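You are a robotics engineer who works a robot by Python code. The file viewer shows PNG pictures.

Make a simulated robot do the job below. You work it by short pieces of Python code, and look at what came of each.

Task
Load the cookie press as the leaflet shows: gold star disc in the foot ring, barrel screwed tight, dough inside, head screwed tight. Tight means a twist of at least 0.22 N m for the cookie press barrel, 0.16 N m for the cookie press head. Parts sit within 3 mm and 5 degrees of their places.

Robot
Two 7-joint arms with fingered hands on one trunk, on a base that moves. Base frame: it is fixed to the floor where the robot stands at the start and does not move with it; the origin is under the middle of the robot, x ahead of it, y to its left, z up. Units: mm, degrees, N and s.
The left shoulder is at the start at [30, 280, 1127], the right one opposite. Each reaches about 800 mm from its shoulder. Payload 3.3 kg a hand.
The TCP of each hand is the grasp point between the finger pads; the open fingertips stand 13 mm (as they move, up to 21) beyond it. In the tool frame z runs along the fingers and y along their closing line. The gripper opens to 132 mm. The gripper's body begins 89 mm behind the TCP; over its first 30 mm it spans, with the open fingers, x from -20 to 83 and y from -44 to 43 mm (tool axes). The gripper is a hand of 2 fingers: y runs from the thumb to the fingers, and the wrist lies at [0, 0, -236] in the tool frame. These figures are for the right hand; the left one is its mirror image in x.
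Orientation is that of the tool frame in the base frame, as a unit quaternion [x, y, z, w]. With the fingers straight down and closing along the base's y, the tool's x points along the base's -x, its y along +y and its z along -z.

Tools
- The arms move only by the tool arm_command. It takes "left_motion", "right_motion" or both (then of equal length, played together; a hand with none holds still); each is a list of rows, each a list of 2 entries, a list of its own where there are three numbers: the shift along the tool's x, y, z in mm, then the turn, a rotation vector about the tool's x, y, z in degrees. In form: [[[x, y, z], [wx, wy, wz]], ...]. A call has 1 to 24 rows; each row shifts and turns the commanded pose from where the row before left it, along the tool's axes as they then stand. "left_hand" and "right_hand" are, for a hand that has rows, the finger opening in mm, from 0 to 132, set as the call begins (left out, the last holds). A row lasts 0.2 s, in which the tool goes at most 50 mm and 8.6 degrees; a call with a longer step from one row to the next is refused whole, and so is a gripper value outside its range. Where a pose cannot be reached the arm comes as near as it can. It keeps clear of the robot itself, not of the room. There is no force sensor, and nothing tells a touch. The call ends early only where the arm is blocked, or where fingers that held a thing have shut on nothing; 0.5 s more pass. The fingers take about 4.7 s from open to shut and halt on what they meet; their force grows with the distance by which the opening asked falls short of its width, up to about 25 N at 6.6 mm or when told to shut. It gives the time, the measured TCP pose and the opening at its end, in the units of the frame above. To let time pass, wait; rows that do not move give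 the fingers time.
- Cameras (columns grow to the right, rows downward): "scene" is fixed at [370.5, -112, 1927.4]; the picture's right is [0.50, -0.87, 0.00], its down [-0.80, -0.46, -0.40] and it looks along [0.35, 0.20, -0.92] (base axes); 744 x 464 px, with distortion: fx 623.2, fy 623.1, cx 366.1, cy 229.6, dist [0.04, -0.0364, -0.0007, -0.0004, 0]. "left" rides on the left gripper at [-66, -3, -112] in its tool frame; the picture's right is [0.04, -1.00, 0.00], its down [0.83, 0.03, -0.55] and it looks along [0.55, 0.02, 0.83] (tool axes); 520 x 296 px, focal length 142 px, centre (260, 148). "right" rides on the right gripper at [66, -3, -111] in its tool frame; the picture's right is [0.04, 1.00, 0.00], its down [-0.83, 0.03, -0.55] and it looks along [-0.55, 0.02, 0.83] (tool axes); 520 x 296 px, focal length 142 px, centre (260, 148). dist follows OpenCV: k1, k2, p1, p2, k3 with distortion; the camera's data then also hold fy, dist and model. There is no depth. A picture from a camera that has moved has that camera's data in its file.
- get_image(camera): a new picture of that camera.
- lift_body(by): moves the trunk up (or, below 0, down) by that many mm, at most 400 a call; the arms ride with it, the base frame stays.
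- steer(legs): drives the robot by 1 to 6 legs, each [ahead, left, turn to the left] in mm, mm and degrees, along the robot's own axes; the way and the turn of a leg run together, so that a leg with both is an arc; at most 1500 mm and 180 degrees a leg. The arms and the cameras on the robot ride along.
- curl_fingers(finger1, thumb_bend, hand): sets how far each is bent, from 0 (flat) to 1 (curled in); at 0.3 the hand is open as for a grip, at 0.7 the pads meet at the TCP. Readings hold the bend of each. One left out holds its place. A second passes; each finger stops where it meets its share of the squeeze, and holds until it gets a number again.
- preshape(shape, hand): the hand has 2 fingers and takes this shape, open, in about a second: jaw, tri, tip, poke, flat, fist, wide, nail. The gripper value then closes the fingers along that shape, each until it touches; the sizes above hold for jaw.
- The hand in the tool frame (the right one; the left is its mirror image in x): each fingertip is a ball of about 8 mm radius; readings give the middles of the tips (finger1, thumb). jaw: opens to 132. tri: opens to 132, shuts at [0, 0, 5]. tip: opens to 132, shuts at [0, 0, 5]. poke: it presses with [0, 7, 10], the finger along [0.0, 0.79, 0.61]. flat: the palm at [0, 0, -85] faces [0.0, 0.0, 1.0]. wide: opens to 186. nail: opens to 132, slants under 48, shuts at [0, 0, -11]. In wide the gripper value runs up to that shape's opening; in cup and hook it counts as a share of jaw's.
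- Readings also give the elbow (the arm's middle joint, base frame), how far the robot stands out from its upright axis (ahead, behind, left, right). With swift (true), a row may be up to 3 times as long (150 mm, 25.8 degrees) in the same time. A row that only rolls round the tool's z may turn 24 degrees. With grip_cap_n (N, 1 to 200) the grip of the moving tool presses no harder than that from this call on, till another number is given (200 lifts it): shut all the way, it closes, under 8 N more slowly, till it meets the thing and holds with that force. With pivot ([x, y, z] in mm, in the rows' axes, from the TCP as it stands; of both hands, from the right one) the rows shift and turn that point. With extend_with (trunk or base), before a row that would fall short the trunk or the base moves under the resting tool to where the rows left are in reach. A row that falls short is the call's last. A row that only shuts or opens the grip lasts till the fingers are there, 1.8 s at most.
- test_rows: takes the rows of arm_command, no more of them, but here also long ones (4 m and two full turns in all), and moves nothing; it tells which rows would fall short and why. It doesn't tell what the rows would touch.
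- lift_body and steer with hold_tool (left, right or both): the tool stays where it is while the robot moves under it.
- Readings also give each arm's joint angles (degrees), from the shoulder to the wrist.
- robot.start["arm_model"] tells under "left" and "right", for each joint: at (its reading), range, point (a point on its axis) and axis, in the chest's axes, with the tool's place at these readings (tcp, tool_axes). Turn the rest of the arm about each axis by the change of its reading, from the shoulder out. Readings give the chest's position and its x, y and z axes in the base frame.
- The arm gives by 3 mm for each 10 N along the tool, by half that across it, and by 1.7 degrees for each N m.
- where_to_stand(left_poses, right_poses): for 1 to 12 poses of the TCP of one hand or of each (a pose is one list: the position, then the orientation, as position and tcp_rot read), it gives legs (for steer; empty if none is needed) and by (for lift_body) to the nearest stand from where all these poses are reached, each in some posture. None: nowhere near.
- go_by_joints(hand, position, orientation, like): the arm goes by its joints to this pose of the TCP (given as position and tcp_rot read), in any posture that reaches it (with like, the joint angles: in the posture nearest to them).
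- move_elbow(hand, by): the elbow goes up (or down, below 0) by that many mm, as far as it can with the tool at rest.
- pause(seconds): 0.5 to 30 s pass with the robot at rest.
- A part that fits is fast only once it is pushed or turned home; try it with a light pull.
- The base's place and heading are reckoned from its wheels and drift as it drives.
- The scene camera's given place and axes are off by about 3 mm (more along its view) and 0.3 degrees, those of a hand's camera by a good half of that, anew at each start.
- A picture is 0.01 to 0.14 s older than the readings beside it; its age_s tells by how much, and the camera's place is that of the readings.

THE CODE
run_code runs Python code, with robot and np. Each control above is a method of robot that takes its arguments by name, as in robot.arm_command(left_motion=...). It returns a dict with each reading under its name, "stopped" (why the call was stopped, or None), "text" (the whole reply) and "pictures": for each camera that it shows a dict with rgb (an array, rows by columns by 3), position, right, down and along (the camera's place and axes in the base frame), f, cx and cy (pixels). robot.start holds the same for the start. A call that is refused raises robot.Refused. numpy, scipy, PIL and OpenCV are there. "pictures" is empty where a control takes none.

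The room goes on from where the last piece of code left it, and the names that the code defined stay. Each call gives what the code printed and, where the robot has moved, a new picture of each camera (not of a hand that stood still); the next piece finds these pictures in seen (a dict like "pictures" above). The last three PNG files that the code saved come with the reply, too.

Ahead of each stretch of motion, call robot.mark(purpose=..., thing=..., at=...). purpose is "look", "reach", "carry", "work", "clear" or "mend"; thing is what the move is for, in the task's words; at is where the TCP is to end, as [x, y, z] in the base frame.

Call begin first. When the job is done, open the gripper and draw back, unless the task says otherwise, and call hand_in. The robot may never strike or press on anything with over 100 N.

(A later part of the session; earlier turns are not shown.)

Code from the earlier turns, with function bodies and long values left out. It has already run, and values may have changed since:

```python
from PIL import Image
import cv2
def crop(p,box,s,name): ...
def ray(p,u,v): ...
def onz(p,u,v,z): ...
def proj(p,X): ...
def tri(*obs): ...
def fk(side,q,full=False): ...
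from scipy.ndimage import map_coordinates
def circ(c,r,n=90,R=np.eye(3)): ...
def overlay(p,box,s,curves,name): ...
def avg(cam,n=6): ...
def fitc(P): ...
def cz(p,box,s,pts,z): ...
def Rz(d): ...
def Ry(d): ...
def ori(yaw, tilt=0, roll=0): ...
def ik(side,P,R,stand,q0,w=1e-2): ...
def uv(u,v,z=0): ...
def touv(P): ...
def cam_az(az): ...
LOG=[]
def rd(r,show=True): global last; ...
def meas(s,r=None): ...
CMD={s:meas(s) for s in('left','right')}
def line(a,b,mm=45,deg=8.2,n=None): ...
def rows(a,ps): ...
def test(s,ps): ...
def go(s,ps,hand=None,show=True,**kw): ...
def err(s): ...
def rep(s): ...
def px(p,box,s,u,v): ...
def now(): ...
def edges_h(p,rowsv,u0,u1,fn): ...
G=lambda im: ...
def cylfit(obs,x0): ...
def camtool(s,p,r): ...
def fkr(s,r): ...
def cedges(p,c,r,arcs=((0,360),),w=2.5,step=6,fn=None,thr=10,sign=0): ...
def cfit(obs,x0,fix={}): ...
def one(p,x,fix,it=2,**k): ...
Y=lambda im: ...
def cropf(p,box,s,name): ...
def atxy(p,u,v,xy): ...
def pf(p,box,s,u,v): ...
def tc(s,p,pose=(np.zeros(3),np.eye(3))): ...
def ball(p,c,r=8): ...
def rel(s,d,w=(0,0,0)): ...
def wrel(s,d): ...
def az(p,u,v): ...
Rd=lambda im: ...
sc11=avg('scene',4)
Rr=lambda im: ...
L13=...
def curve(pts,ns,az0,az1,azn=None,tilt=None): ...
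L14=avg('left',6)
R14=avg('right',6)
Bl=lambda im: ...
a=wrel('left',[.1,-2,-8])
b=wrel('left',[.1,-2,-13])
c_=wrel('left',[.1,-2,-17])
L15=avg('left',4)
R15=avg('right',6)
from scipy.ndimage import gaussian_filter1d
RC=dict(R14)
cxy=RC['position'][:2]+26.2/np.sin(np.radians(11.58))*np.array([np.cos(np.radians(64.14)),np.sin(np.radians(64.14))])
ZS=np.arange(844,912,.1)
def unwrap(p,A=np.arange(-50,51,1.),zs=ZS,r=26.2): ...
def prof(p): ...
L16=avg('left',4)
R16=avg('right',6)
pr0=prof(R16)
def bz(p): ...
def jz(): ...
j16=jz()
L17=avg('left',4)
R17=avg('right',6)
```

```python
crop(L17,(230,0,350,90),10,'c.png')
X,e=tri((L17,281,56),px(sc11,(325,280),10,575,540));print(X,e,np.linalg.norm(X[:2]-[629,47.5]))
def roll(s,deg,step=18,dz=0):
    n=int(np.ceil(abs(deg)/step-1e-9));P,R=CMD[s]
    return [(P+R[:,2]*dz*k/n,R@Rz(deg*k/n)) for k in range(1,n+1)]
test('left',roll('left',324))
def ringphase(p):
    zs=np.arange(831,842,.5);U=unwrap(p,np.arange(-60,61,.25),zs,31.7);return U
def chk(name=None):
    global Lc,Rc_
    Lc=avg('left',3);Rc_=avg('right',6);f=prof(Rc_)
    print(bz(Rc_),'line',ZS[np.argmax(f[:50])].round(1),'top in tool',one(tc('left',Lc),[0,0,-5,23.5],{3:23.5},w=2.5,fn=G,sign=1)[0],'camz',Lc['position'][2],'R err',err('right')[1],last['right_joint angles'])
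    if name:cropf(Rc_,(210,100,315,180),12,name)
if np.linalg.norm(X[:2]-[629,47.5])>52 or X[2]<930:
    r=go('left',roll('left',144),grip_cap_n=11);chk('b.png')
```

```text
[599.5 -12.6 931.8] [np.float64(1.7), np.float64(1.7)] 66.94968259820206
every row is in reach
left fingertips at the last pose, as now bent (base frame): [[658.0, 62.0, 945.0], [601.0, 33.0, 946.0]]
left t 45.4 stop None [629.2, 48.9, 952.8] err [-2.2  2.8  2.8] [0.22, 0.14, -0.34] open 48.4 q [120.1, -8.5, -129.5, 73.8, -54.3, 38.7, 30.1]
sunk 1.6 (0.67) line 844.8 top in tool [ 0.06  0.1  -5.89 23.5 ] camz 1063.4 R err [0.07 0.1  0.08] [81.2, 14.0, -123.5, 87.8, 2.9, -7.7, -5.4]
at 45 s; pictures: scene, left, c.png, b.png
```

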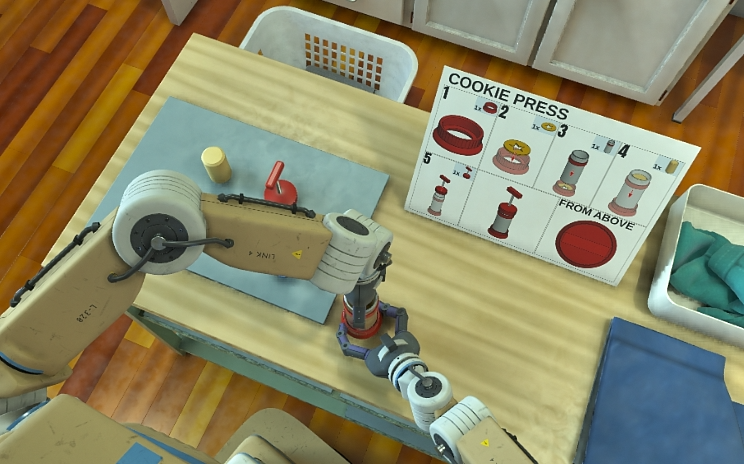

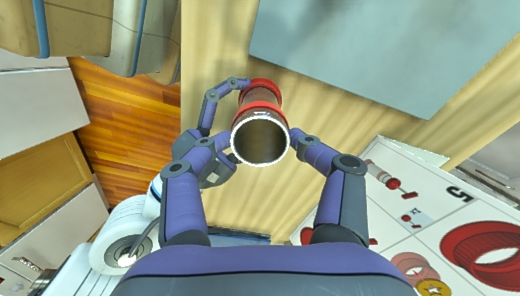

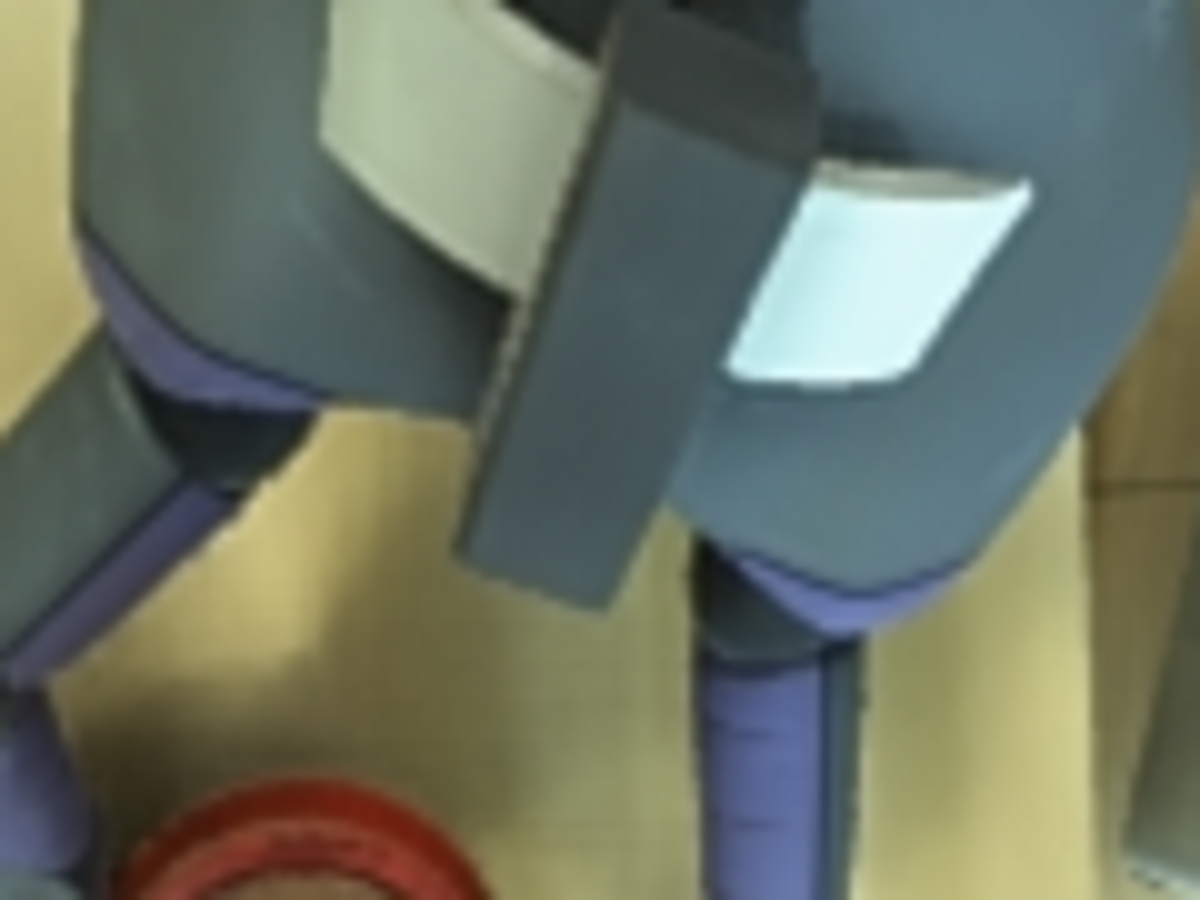

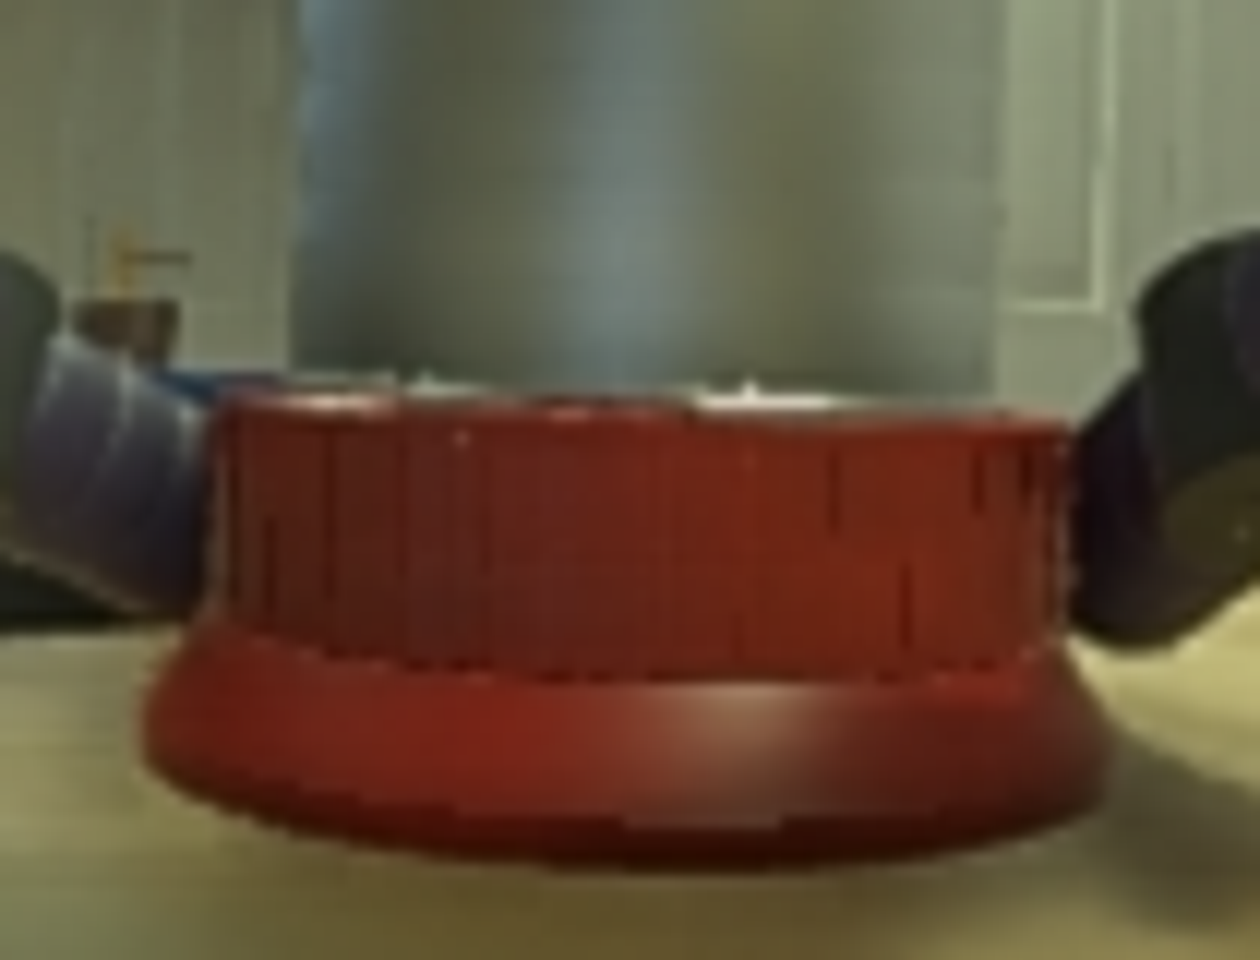

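```python
def bgrot(ref,p):
    g=lambda q:cv2.cvtColor(q['rgb'],cv2.COLOR_RGB2GRAY)
    a,b=g(ref),g(p);m=np.zeros_like(a);m[160:285,380:510]=255;m[150:280,5:140]=255
    b=np.clip(b*(a[m>0].mean()/b[m>0].mean()),0,255).astype(np.uint8)
    p0=cv2.goodFeaturesToTrack(a,300,.01,4,mask=m);p1,st,_=cv2.calcOpticalFlowPyrLK(a,b,p0,None,winSize=(15,15),maxLevel=1,criteria=(3,50,.001))
    d=np.array([[u[0,0],az(RC,*v[0])-az(RC,*u[0])] for u,v,s in zip(p0,p1,st) if s])
    return np.median(d[d[:,0]>300,1]).round(3),np.median(d[d[:,0]<300,1]).round(3)
print([bgrot(R14,p) for p in(R15,R16,R17,Rc_)])
r=go('left',roll('left',108,dz=.6));chk('b.png');print(bgrot(R14,Rc_))
if abs(bgrot(R14,Rc_)[0])<.2:
    r=go('left',roll('left',80,16,dz=.6));chk('b.png');print(bgrot(R14,Rc_))
```

```text
[(np.float64(0.003), np.float64(0.004)), (np.float64(0.05), np.float64(0.038)), (np.float64(0.034), np.float64(0.029)), (np.float64(0.047), np.float64(0.059))]
left t 46.9 stop None [629.1, 48.3, 951.7] err [-2.3  2.2  2.3] [0.13, -0.22, -0.28] open 48.1 q [119.2, -8.0, -127.6, 73.6, -56.7, 37.2, -79.2]
sunk 2.0 (0.56) line 844.0 top in tool [ 0.65  0.31 -3.36 23.5 ] camz 1063.7 R err [ 0.11  0.13 -0.01] [81.3, 14.0, -123.5, 88.0, 2.8, -7.8, -5.4]
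(np.float64(0.064), np.float64(0.047))
left t 48.3 stop None [628.5, 47.7, 951.2] err [-2.9  1.6  2.4] [0.35, -0.11, -0.29] open 48.0 q [122.8, -10.0, -135.0, 76.4, -45.9, 40.7, -152.5]
sunk 2.9 (0.41) line 844.0 top in tool [-0.09  0.29 -5.33 23.5 ] camz 1061.4 R err [ 0.08 -0.01 -0.08] [81.1, 13.9, -123.5, 87.8, 2.9, -7.7, -5.4]
(np.float64(0.067), np.float64(0.032))
at 48 s; pictures: scene, left, b.png
```

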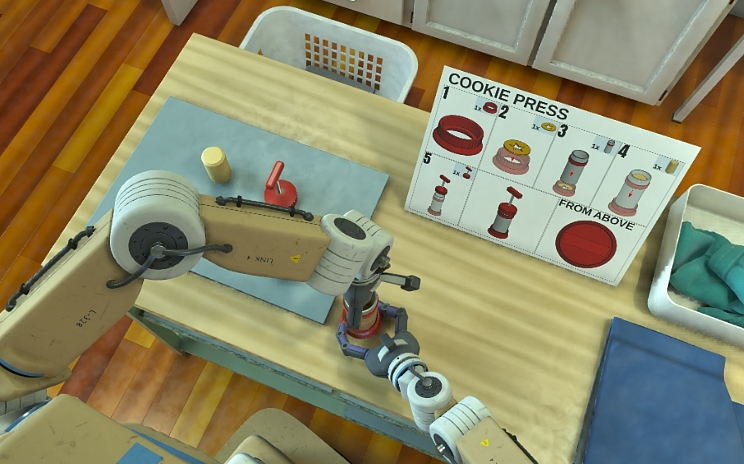

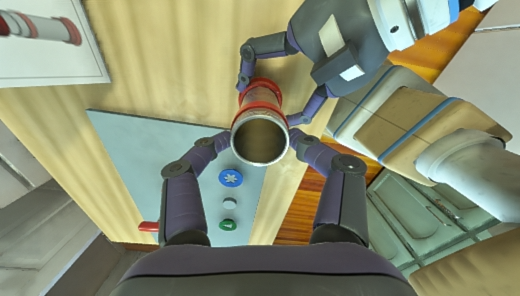

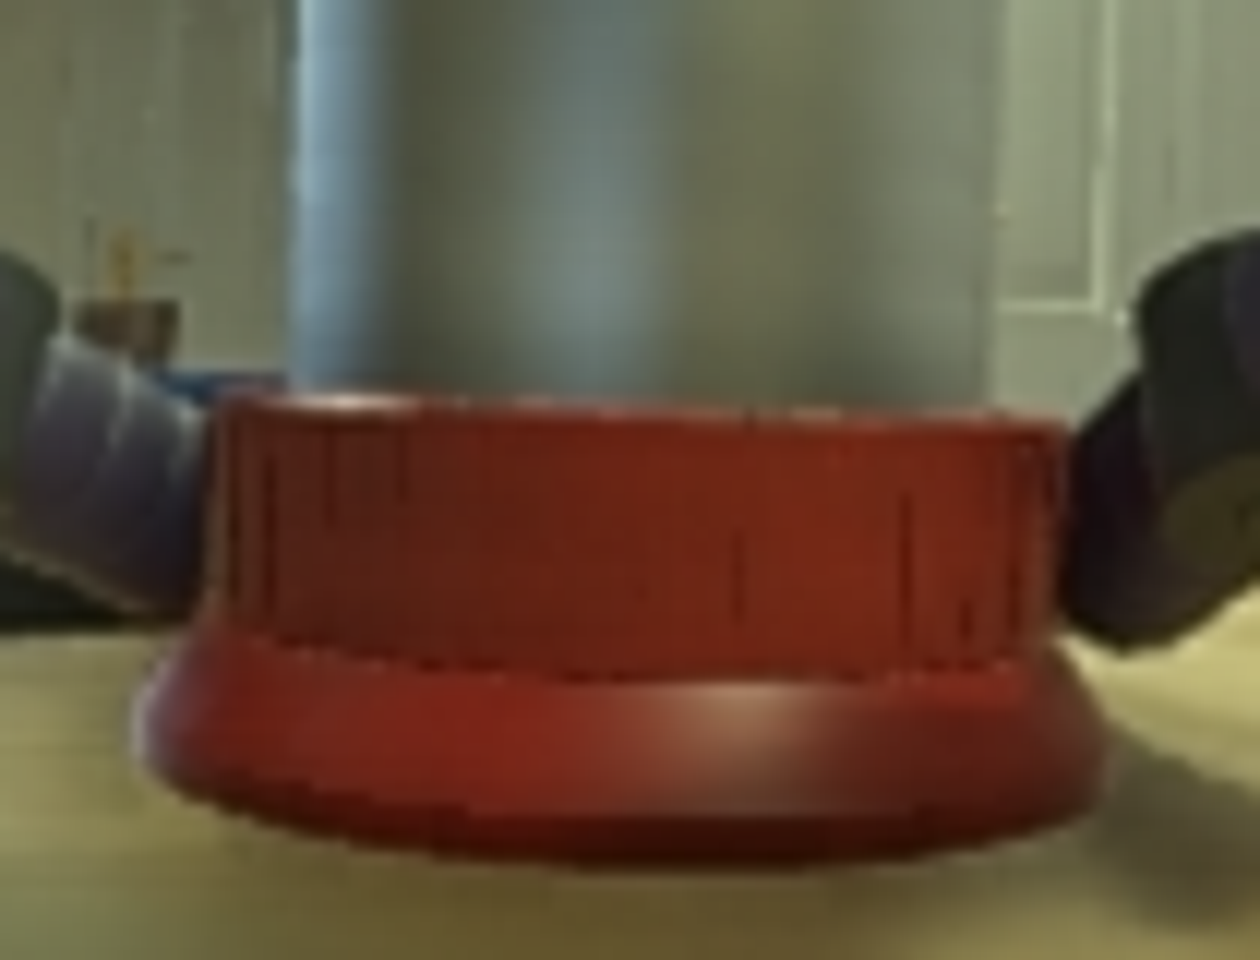

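```python
r=go('left',[CMD['left']]+roll('left',-324,23.5),hand=62);chk();print(bgrot(R14,Rc_));Rfree=Rc_
r=go('left',[CMD['left']],hand=0,grip_cap_n=12);chk();print(bgrot(R14,Rc_))
r=go('left',roll('left',108,dz=1.2));chk('b.png');print(bgrot(R14,Rc_))
```

```text
left t 52.4 stop None [630.1, 48.0, 948.8] err [-1.3  1.9  0. ] [0.28, 0.2, -0.09] open 62.2 q [110.7, -6.1, -112.6, 65.5, -75.5, 27.5, 152.7]
sunk 1.7 (0.53) line 844.0 top in tool [ 0.41 -0.99 -5.21 23.5 ] camz 1060.9 R err [ 0.08 -0.01 -0.08] [81.2, 14.0, -123.5, 87.9, 2.9, -7.7, -5.5]
(np.float64(0.007), np.float64(-0.009))
left t 53.7 stop None [629.7, 48.2, 948.4] err [-1.7  2.1 -0.4] [0.25, 0.04, -0.41] open 48.0 q [110.6, -6.0, -112.6, 65.8, -75.4, 27.3, 152.6]
sunk 0.4 (0.46) line 844.0 top in tool [ 0.33  0.01 -5.7  23.5 ] camz 1061.2 R err [ 0.11  0.13 -0.01] [81.2, 14.0, -123.5, 87.8, 2.9, -7.6, -5.4]
(np.float64(0.012), np.float64(0.007))
left t 55.3 stop None [628.3, 47.4, 947.8] err [-3.1  1.3  0.2] [0.22, -0.07, -0.28] open 47.7 q [119.5, -8.4, -129.0, 74.0, -54.8, 37.8, 58.0]
sunk 1.6 (0.49) line 844.0 top in tool [ 0.43 -0.01 -5.25 23.5 ] camz 1060.2 R err [0.01 0.19 0.11] [81.3, 14.0, -123.5, 87.9, 2.9, -7.7, -5.4]
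(np.float64(0.064), np.float64(0.063))
at 55 s; pictures: scene, left, b.png
```

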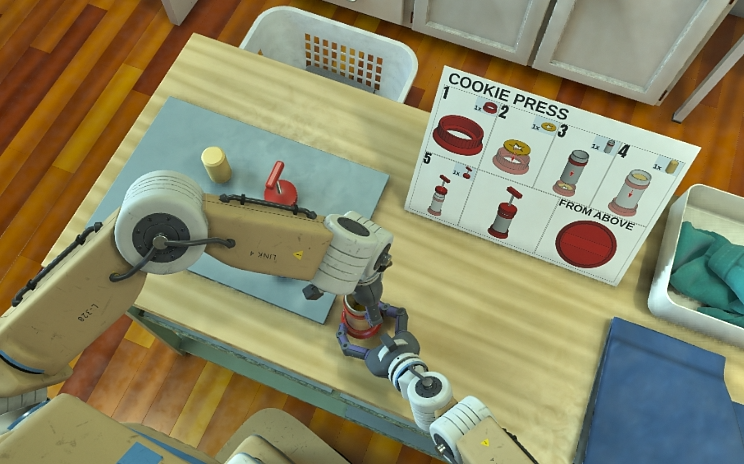

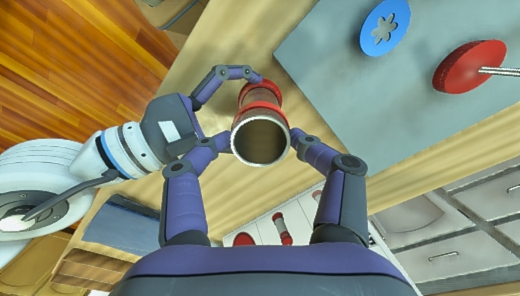

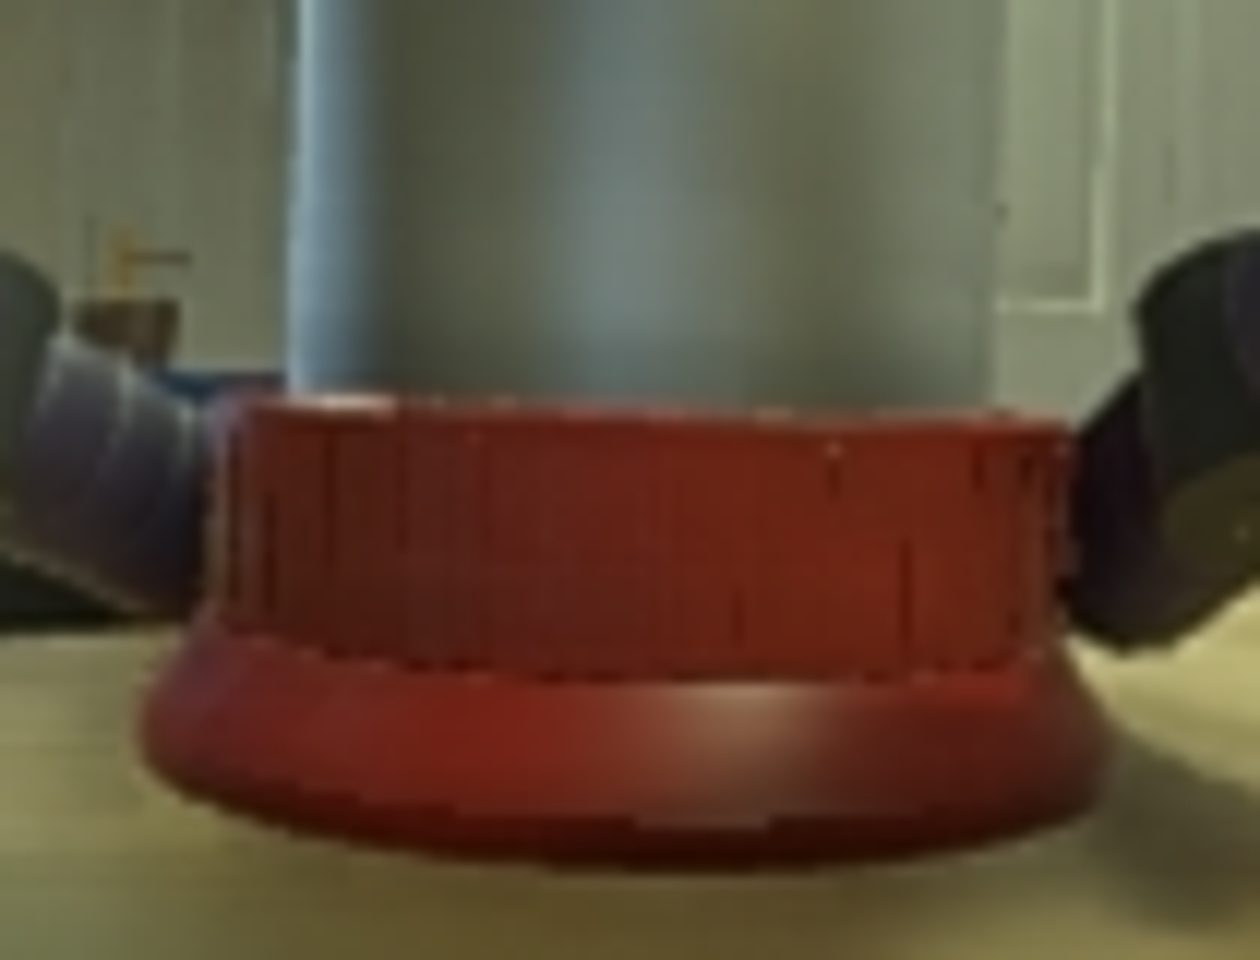

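```python
tot=108
for i in range(6):
    d=40 if i==0 else 30
    r=go('left',roll('left',d,15,dz=d/120));tot+=d;chk('b.png');g=bgrot(Rfree,Rc_);print(tot,g)
    if np.mean(g)>.15:break
```

```text
left t 56.3 stop None [628.5, 47.6, 947.5] err [-2.9   1.5   0.23] [0.39, 0.13, -0.05] open 47.0 q [119.0, -8.3, -128.5, 73.5, -55.7, 37.5, 17.4]
sunk 1.2 (0.49) line 844.0 top in tool [ 0.06 -0.23 -6.3  23.5 ] camz 1060.5 R err [0.01 0.19 0.11] [81.2, 14.0, -123.5, 87.8, 2.9, -7.7, -5.5]
148 (np.float64(0.05), np.float64(0.063))
left t 57.0 stop None [629.0, 47.4, 948.1] err [-2.4   1.3   1.08] [0.27, 0.21, -0.11] open 46.9 q [119.3, -8.6, -129.3, 73.4, -54.8, 38.1, -12.2]
sunk 0.1 (0.40) line 844.0 top in tool [ 0.61 -0.05 -4.73 23.5 ] camz 1060.5 R err [-0.02  0.05  0.03] [81.2, 14.0, -123.5, 87.8, 2.9, -7.7, -5.4]
178 (np.float64(0.048), np.float64(0.056))
left t 57.9 stop None [628.8, 47.5, 947.8] err [-2.6   1.4   1.03] [0.17, 0.19, -0.23] open 46.9 q [119.0, -8.2, -128.7, 73.6, -55.3, 37.5, -42.5]
sunk 2.0 (0.39) line 844.0 top in tool [-1.86 -0.59 -7.63 23.5 ] camz 1059.5 R err [0.01 0.19 0.11] [81.1, 13.9, -123.5, 87.8, 2.9, -7.7, -5.4]
208 (np.float64(0.056), np.float64(0.062))
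left t 58.6 stop None [628.6, 47.2, 947.6] err [-2.8   1.1   1.08] [0.33, 0.16, -0.18] open 46.9 q [119.3, -8.5, -129.4, 73.9, -54.5, 37.8, -71.9]
sunk 1.8 (0.67) line 844.0 top in tool [ 0.93  0.11 -3.89 23.5 ] camz 1058.9 R err [ 0.03  0.08 -0.05] [81.2, 14.0, -123.5, 87.8, 2.9, -7.7, -5.5]
238 (np.float64(0.043), np.float64(0.057))
left t 59.4 stop None [628.8, 48.1, 946.9] err [-2.6   2.    0.63] [0.45, -0.06, -0.17] open 46.9 q [119.6, -8.8, -129.8, 73.7, -54.1, 38.2, -101.6]
sunk 1.6 (0.55) line 844.0 top in tool [ 0.52  0.31 -5.04 23.5 ] camz 1059.6 R err [ 0.03  0.08 -0.05] [81.3, 14.0, -123.5, 87.9, 2.9, -7.8, -5.4]
268 (np.float64(0.051), np.float64(0.077))
left t 60.2 stop None [628.4, 48.1, 946.5] err [-3.    2.    0.48] [0.41, 0.08, -0.03] open 46.8 q [119.7, -8.9, -130.2, 74.1, -53.3, 38.3, -131.1]
sunk 1.9 (0.57) line 844.0 top in tool [ 0.54  0.74 -4.95 23.5 ] camz 1058.8 R err [ 0.03  0.08 -0.05] [81.2, 14.0, -123.5, 87.8, 2.9, -7.7, -5.4]
298 (np.float64(0.056), np.float64(0.08))
at 60 s; pictures: scene, left, b.png
```

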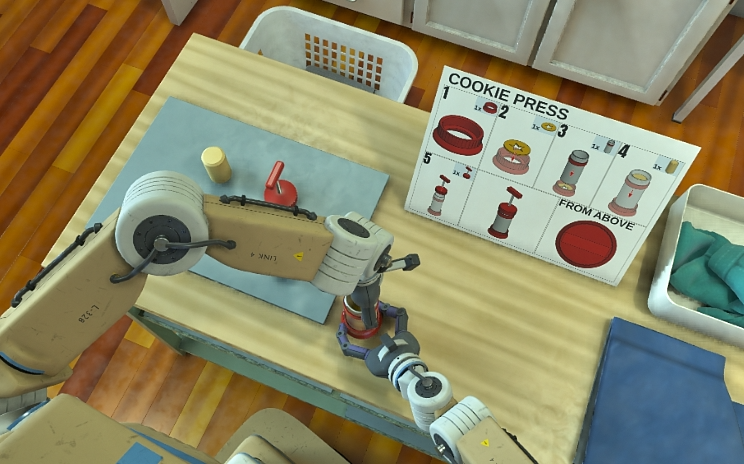

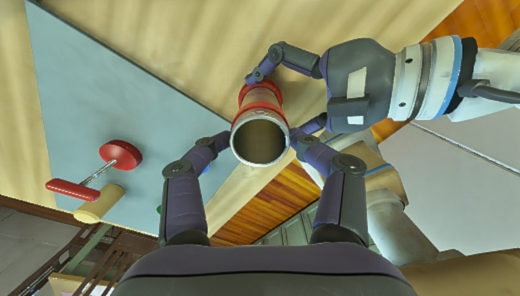

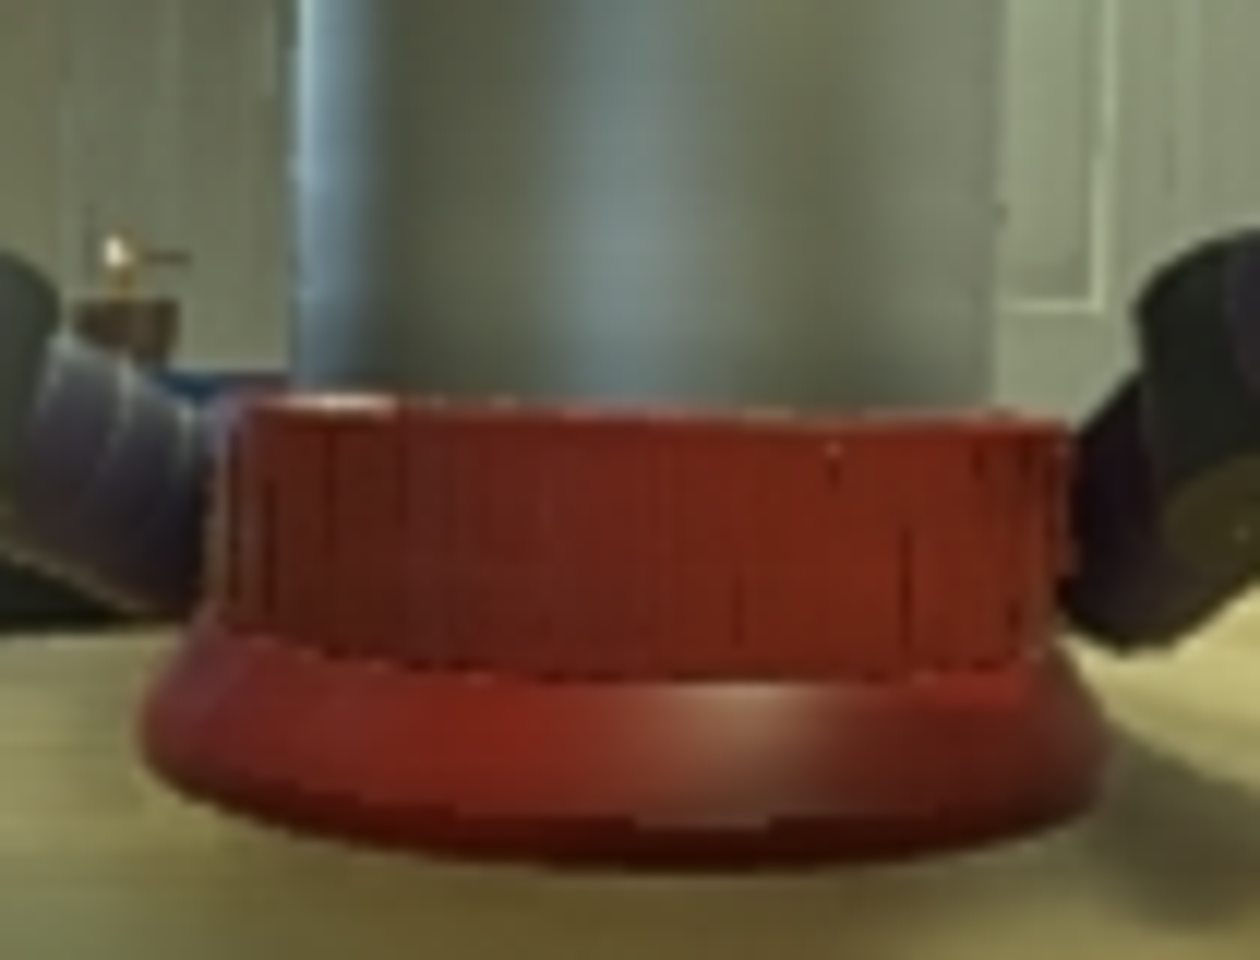

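```python
La=avg('left',10);Ra=avg('right',20);Rb=avg('right',20)
for n,p in dict(L13=L13,L14=L14,L15=L15,L16=L16,L17=L17,now=La).items():
    T=tc('left',p)
    E=cedges(T,[0.3,0.4,15.5],26.2,arcs=[(150,210)],step=2,w=2.5,fn=Rd,sign=1)
    E2=cedges(T,[0.3,0.4,-5],23.5,arcs=[(150,210)],step=2,w=2,fn=G,sign=1)
    E3=cedges(T,[0.3,0.4,-5],23.5,arcs=[(-30,30)],step=2,w=2,fn=G,sign=1)
    print(n,cfit([(T,E)],[0,0,15,26],{0:.3,1:.4,3:26.2})[0][2].round(2),cfit([(T,E2)],[0,0,-5,26],{0:.3,1:.4,3:23.5})[0][2].round(2),cfit([(T,E3)],[0,0,-5,26],{0:.3,1:.4,3:23.5})[0][2].round(2))
def tex(p):
    g=np.log(p['rgb'].astype(float).mean(2)[152:235,238:288]);h=g-gaussian_filter1d(g,1.5,axis=0);return gaussian_filter1d(h,1,axis=1)
tcor=lambda a,b:np.corrcoef(tex(a).ravel(),tex(b).ravel())[0,1].round(2)
print('same pose',tcor(Ra,Rb),tcor(Ra,Rc_),'16/17',tcor(R16,R17),'free/now',tcor(Rfree,Ra))
im=np.hstack([tex(p)[::-1,::-1] for p in(R14,R15,R16,R17,Rfree,Ra)]);Image.fromarray(np.clip(128+im*5000,0,255).astype(np.uint8)).resize((1500,830),Image.BICUBIC).save('a.png')
crop(La,(200,65,320,175),11,'b.png');print(last['left_fingertips'],last['left_bend'])
```

```text
L13 14.2 -5.27 -4.98
L14 14.35 -3.7 -3.62
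L15 14.3 -4.2 -3.56
L16 14.03 -4.37 -3.58
L17 13.36 -5.27 -4.58
now 13.74 -5.62 -4.96
same pose 0.94 0.91 16/17 0.66 free/now 0.58
[[0.6, 31.4, 5.4], [0.8, -32.0, 5.0]] [0.56, 0.56]
at 60 s; pictures: a.png, b.png
```

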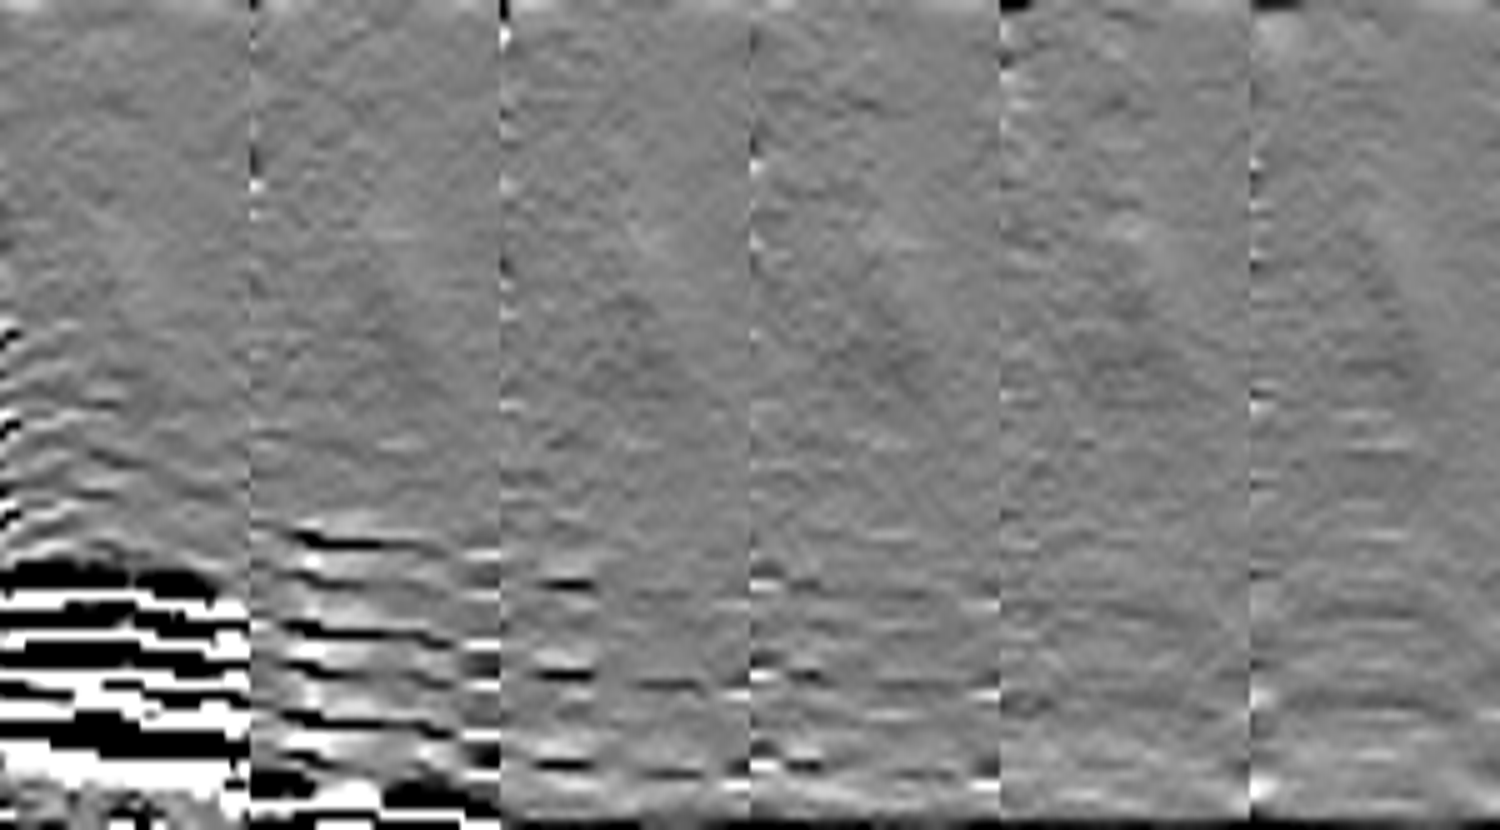

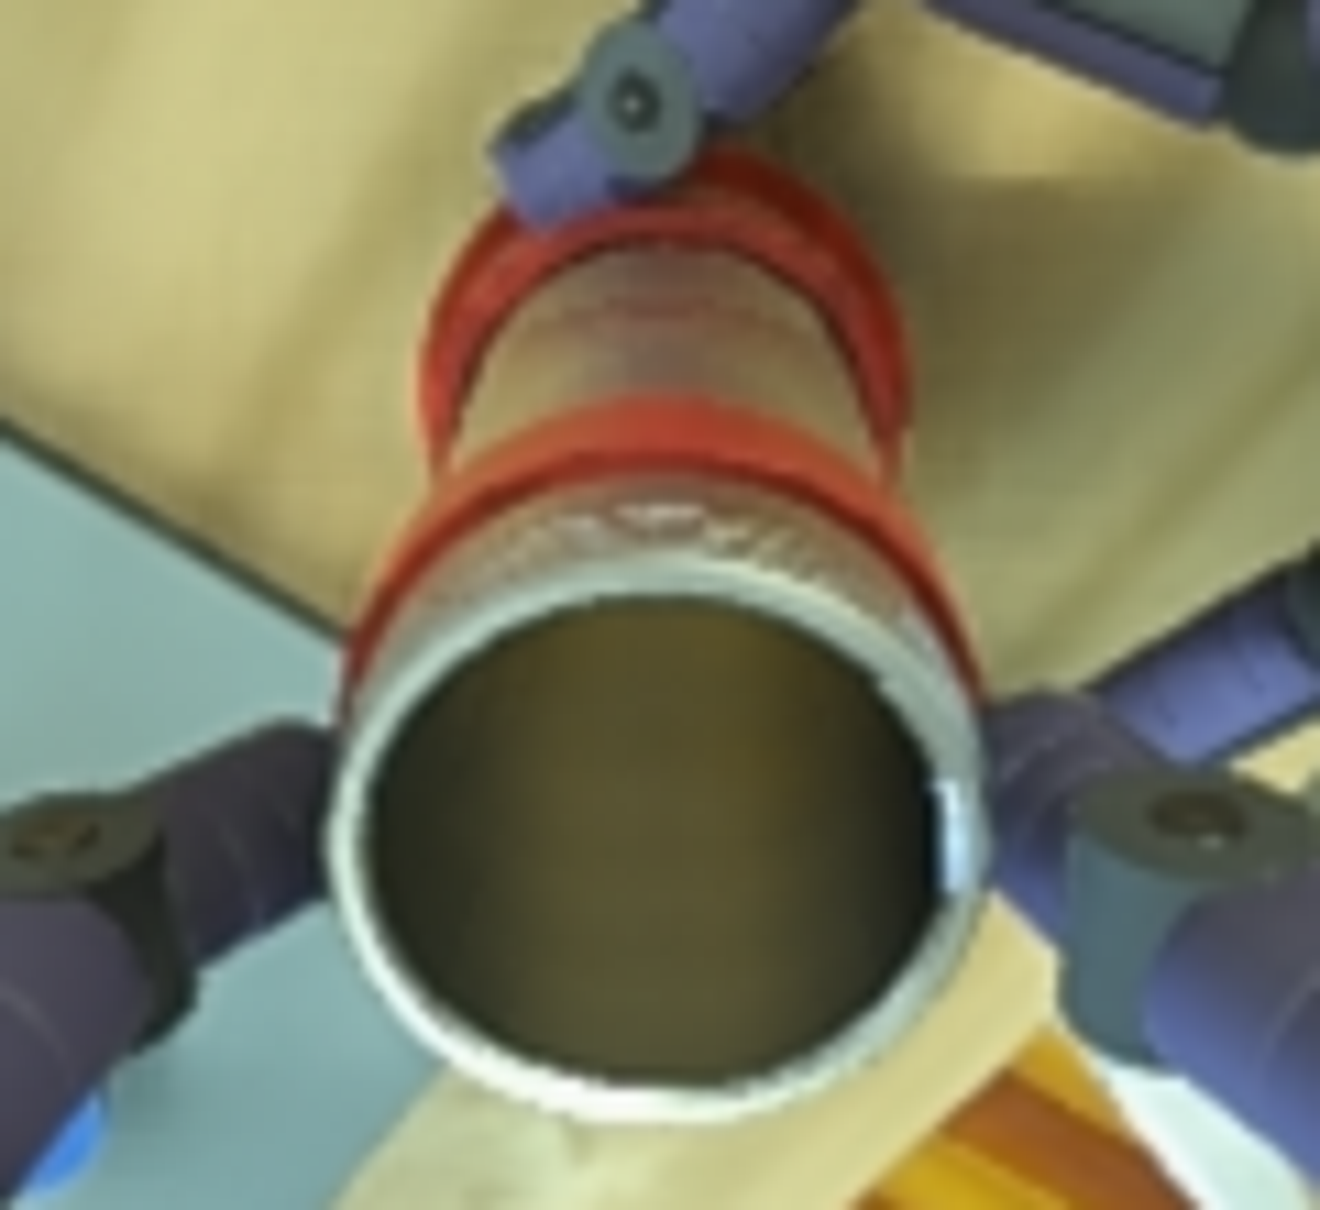

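```python
H=[]
def chk(name=None):
    global Lc,Rc_
    prev=Rc_;Lc=avg('left',3);Rc_=avg('right',10);H.append((Lc,Rc_,LOG[-1]));T=tc('left',Lc)
    E=cedges(T,[0.3,0.4,14.5],26.2,arcs=[(150,210)],step=2,w=2.5,fn=Rd,sign=1)
    print('  band',cfit([(T,E)],[0,0,15,26],{0:.3,1:.4,3:26.2})[0][2].round(2),'camz',Lc['position'][2],'give',bgrot(Rfree,Rc_),'same texture',tcor(prev,Rc_))
    if name:cropf(Rc_,(210,100,315,180),12,name)
test('left',roll('left',34))
r=go('left',roll('left',34,12,dz=.3));chk('b.png')
```

```text
every row is in reach
left fingertips at the last pose, as now bent (base frame): [[661.0, 53.0, 942.0], [598.0, 41.0, 942.0]]
left t 61.4 stop None [628.7, 46.8, 947.1] err [-2.7   0.7   1.38] [0.25, -0.06, -0.13] open 46.9 q [122.4, -10.2, -135.2, 76.0, -45.7, 40.6, -160.5]
  band 13.05 camz 1058.1 give (np.float64(0.064), np.float64(0.091)) same texture 0.71
at 61 s; pictures: scene, left, b.png
```

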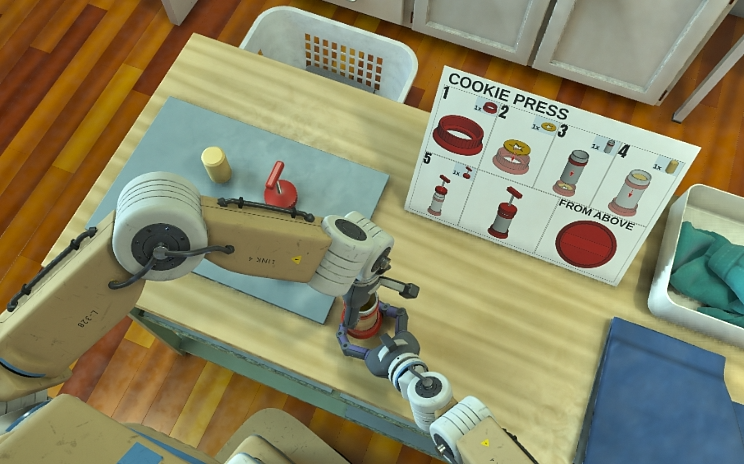

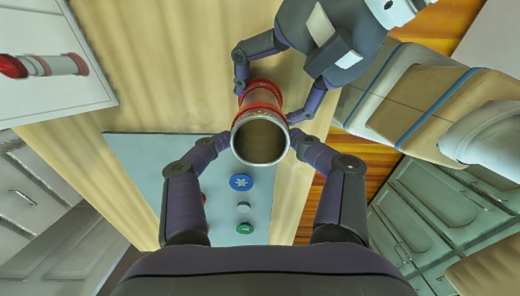

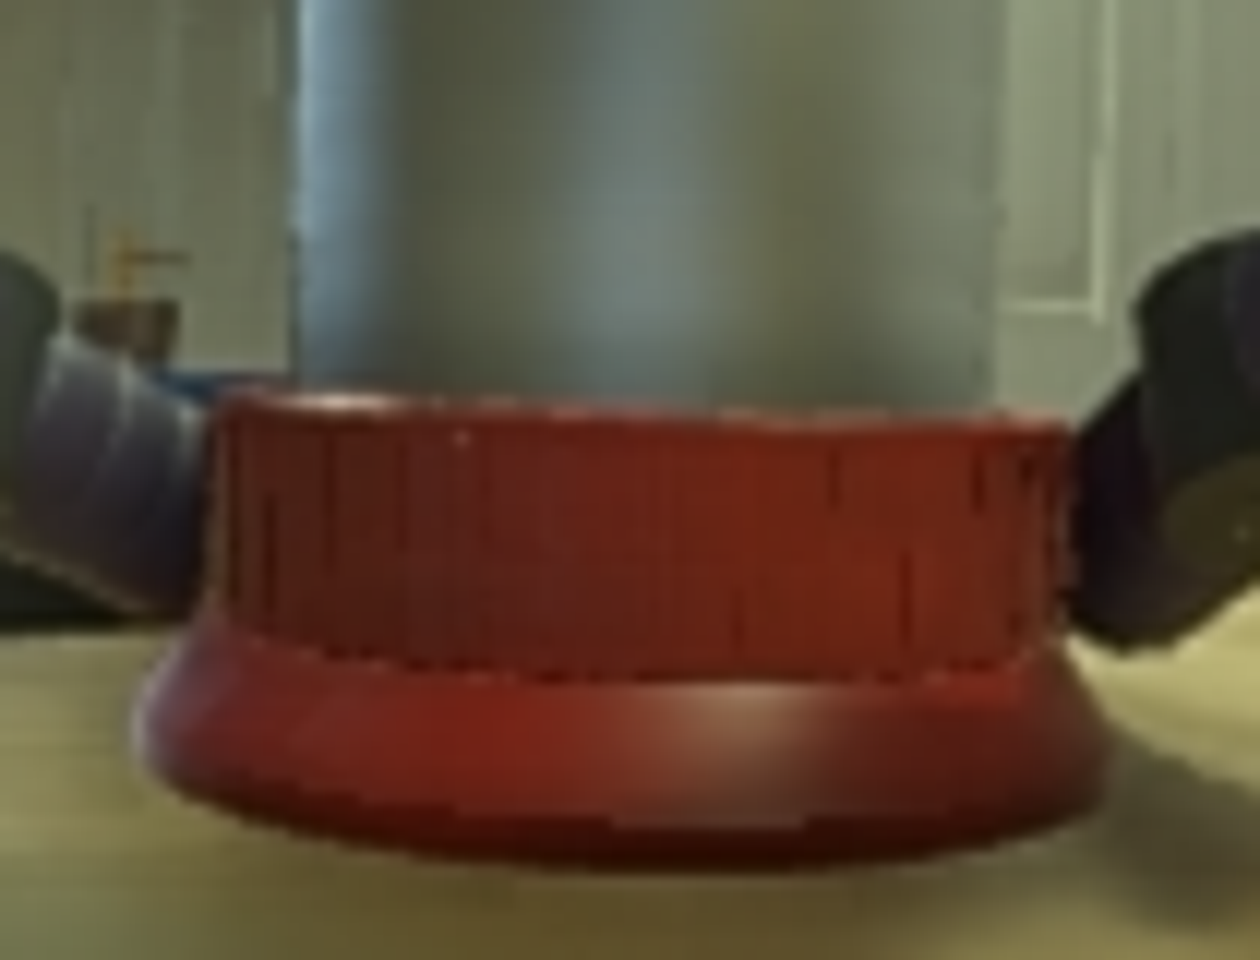

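```python
r=go('left',[CMD['left']]+roll('left',-305,23.5),hand=62);chk()
r=go('left',[CMD['left']],hand=0,grip_cap_n=16);chk()
tot=0
for i in range(4):
    d=30 if i==0 else 24
    r=go('left',roll('left',d,15,dz=d/130));tot+=d;chk('b.png');g=bgrot(Rfree,Rc_);print(tot)
    if np.mean(g)>.13:break
```

```text
left t 65.3 stop None [629.9, 48.0, 947.3] err [-1.5   1.9   1.58] [0.18, 0.45, 0.01] open 62.7 q [111.9, -6.2, -115.7, 67.4, -71.9, 29.5, 128.1]
  band 13.78 camz 1058.2 give (np.float64(-0.006), np.float64(0.018)) same texture 0.64
left t 66.5 stop None [629.8, 48.3, 947.2] err [-1.6   2.2   1.48] [0.12, 0.3, -0.35] open 47.0 q [111.9, -6.1, -115.7, 67.5, -71.9, 29.4, 127.9]
  band 13.83 camz 1058.4 give (np.float64(0.017), np.float64(0.033)) same texture 0.7
left t 67.5 stop None [629.9, 48.1, 947.2] err [-1.5   2.    1.71] [0.24, -0.08, -0.02] open 46.9 q [114.4, -6.8, -120.2, 70.0, -66.4, 32.2, 101.9]
  band 14.24 camz 1057.0 give (np.float64(0.051), np.float64(0.071)) same texture 0.81
30
left t 68.3 stop None [629.5, 48.3, 946.9] err [-1.9  2.2  1.6] [0.46, -0.03, -0.15] open 46.9 q [117.6, -7.9, -126.1, 72.6, -59.1, 35.8, 82.5]
  band 17.01 camz 1057.3 give (np.float64(0.049), np.float64(0.077)) same texture 0.68
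54
left t 69.0 stop None [629.0, 47.7, 945.9] err [-2.4   1.6   0.78] [0.31, 0.27, 0.09] open 47.0 q [119.6, -8.6, -130.1, 74.2, -53.4, 38.1, 62.0]
  band 16.43 camz 1058.1 give (np.float64(0.229), np.float64(0.24)) same texture 0.7
78
at 69 s; pictures: scene, left, b.png
```

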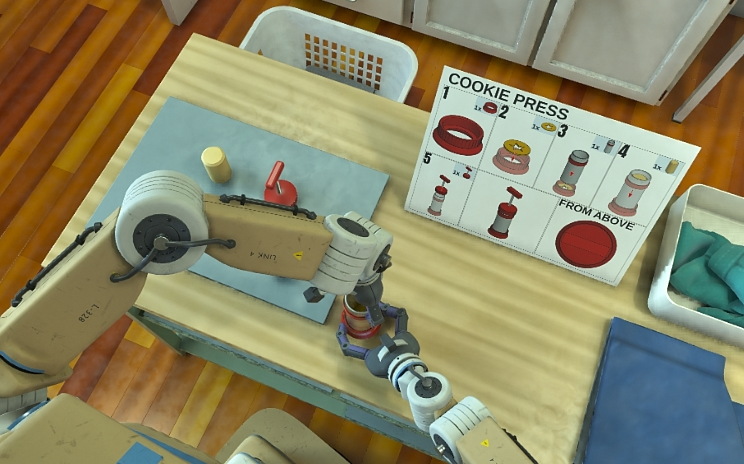

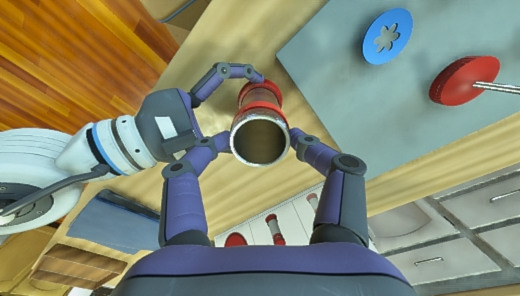

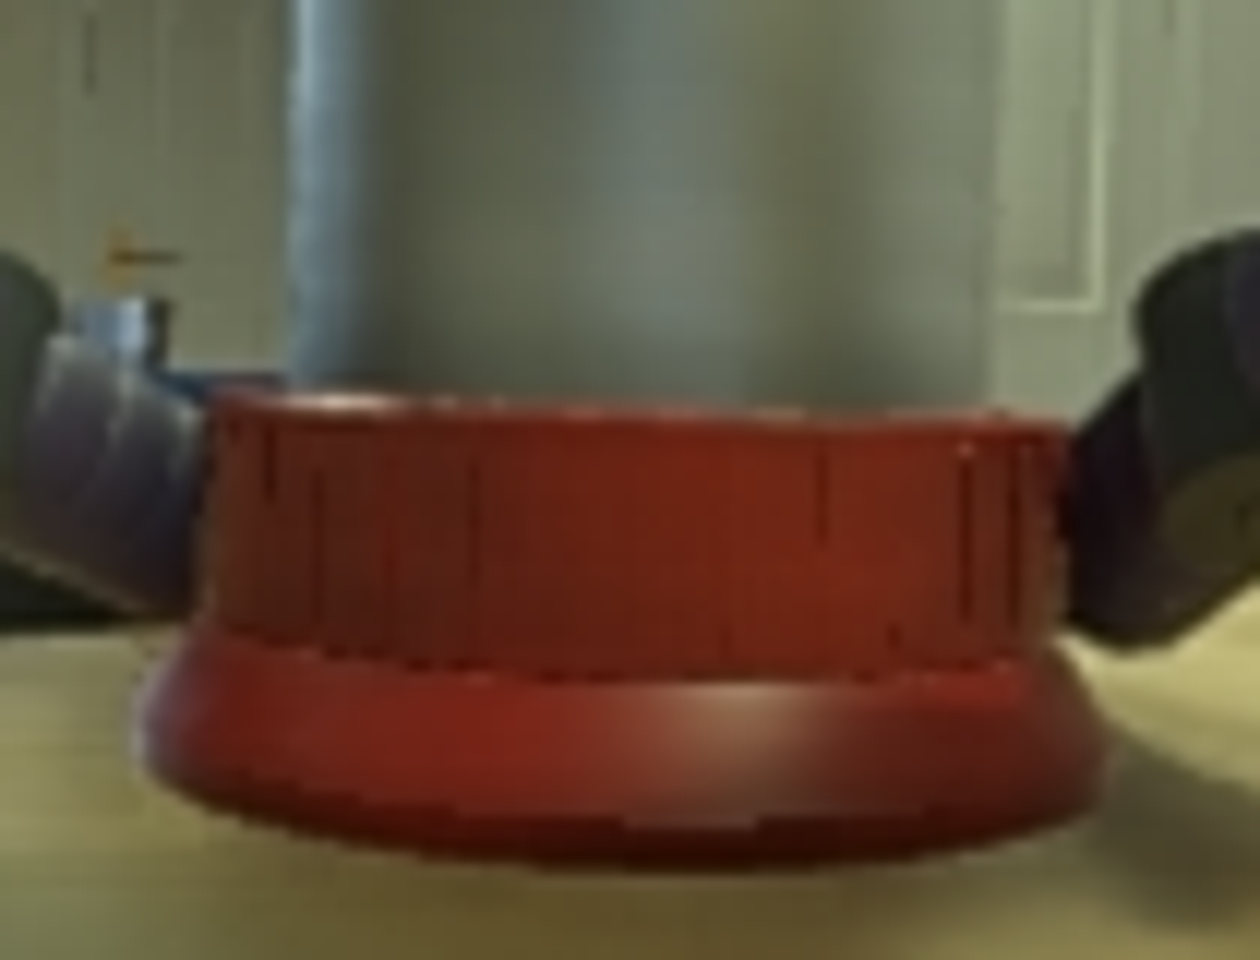

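```python
for i in range(2):
    r=go('left',roll('left',12,6,dz=.05));tot+=12;chk('b.png');g=bgrot(Rfree,Rc_);print(tot,err('right')[1])
    if np.mean(g)>.52:break
```

```text
left t 69.9 stop None [628.9, 48.1, 947.0] err [-2.5   2.    1.93] [0.11, -0.04, 0.31] open 46.3 q [119.1, -8.4, -129.1, 73.9, -54.7, 37.5, 49.6]
  band 22.85 camz 1058.3 give (np.float64(0.609), np.float64(0.487)) same texture 0.74
90 [ 0.07  0.11 -0.49]
at 70 s; pictures: scene, left, b.png
```

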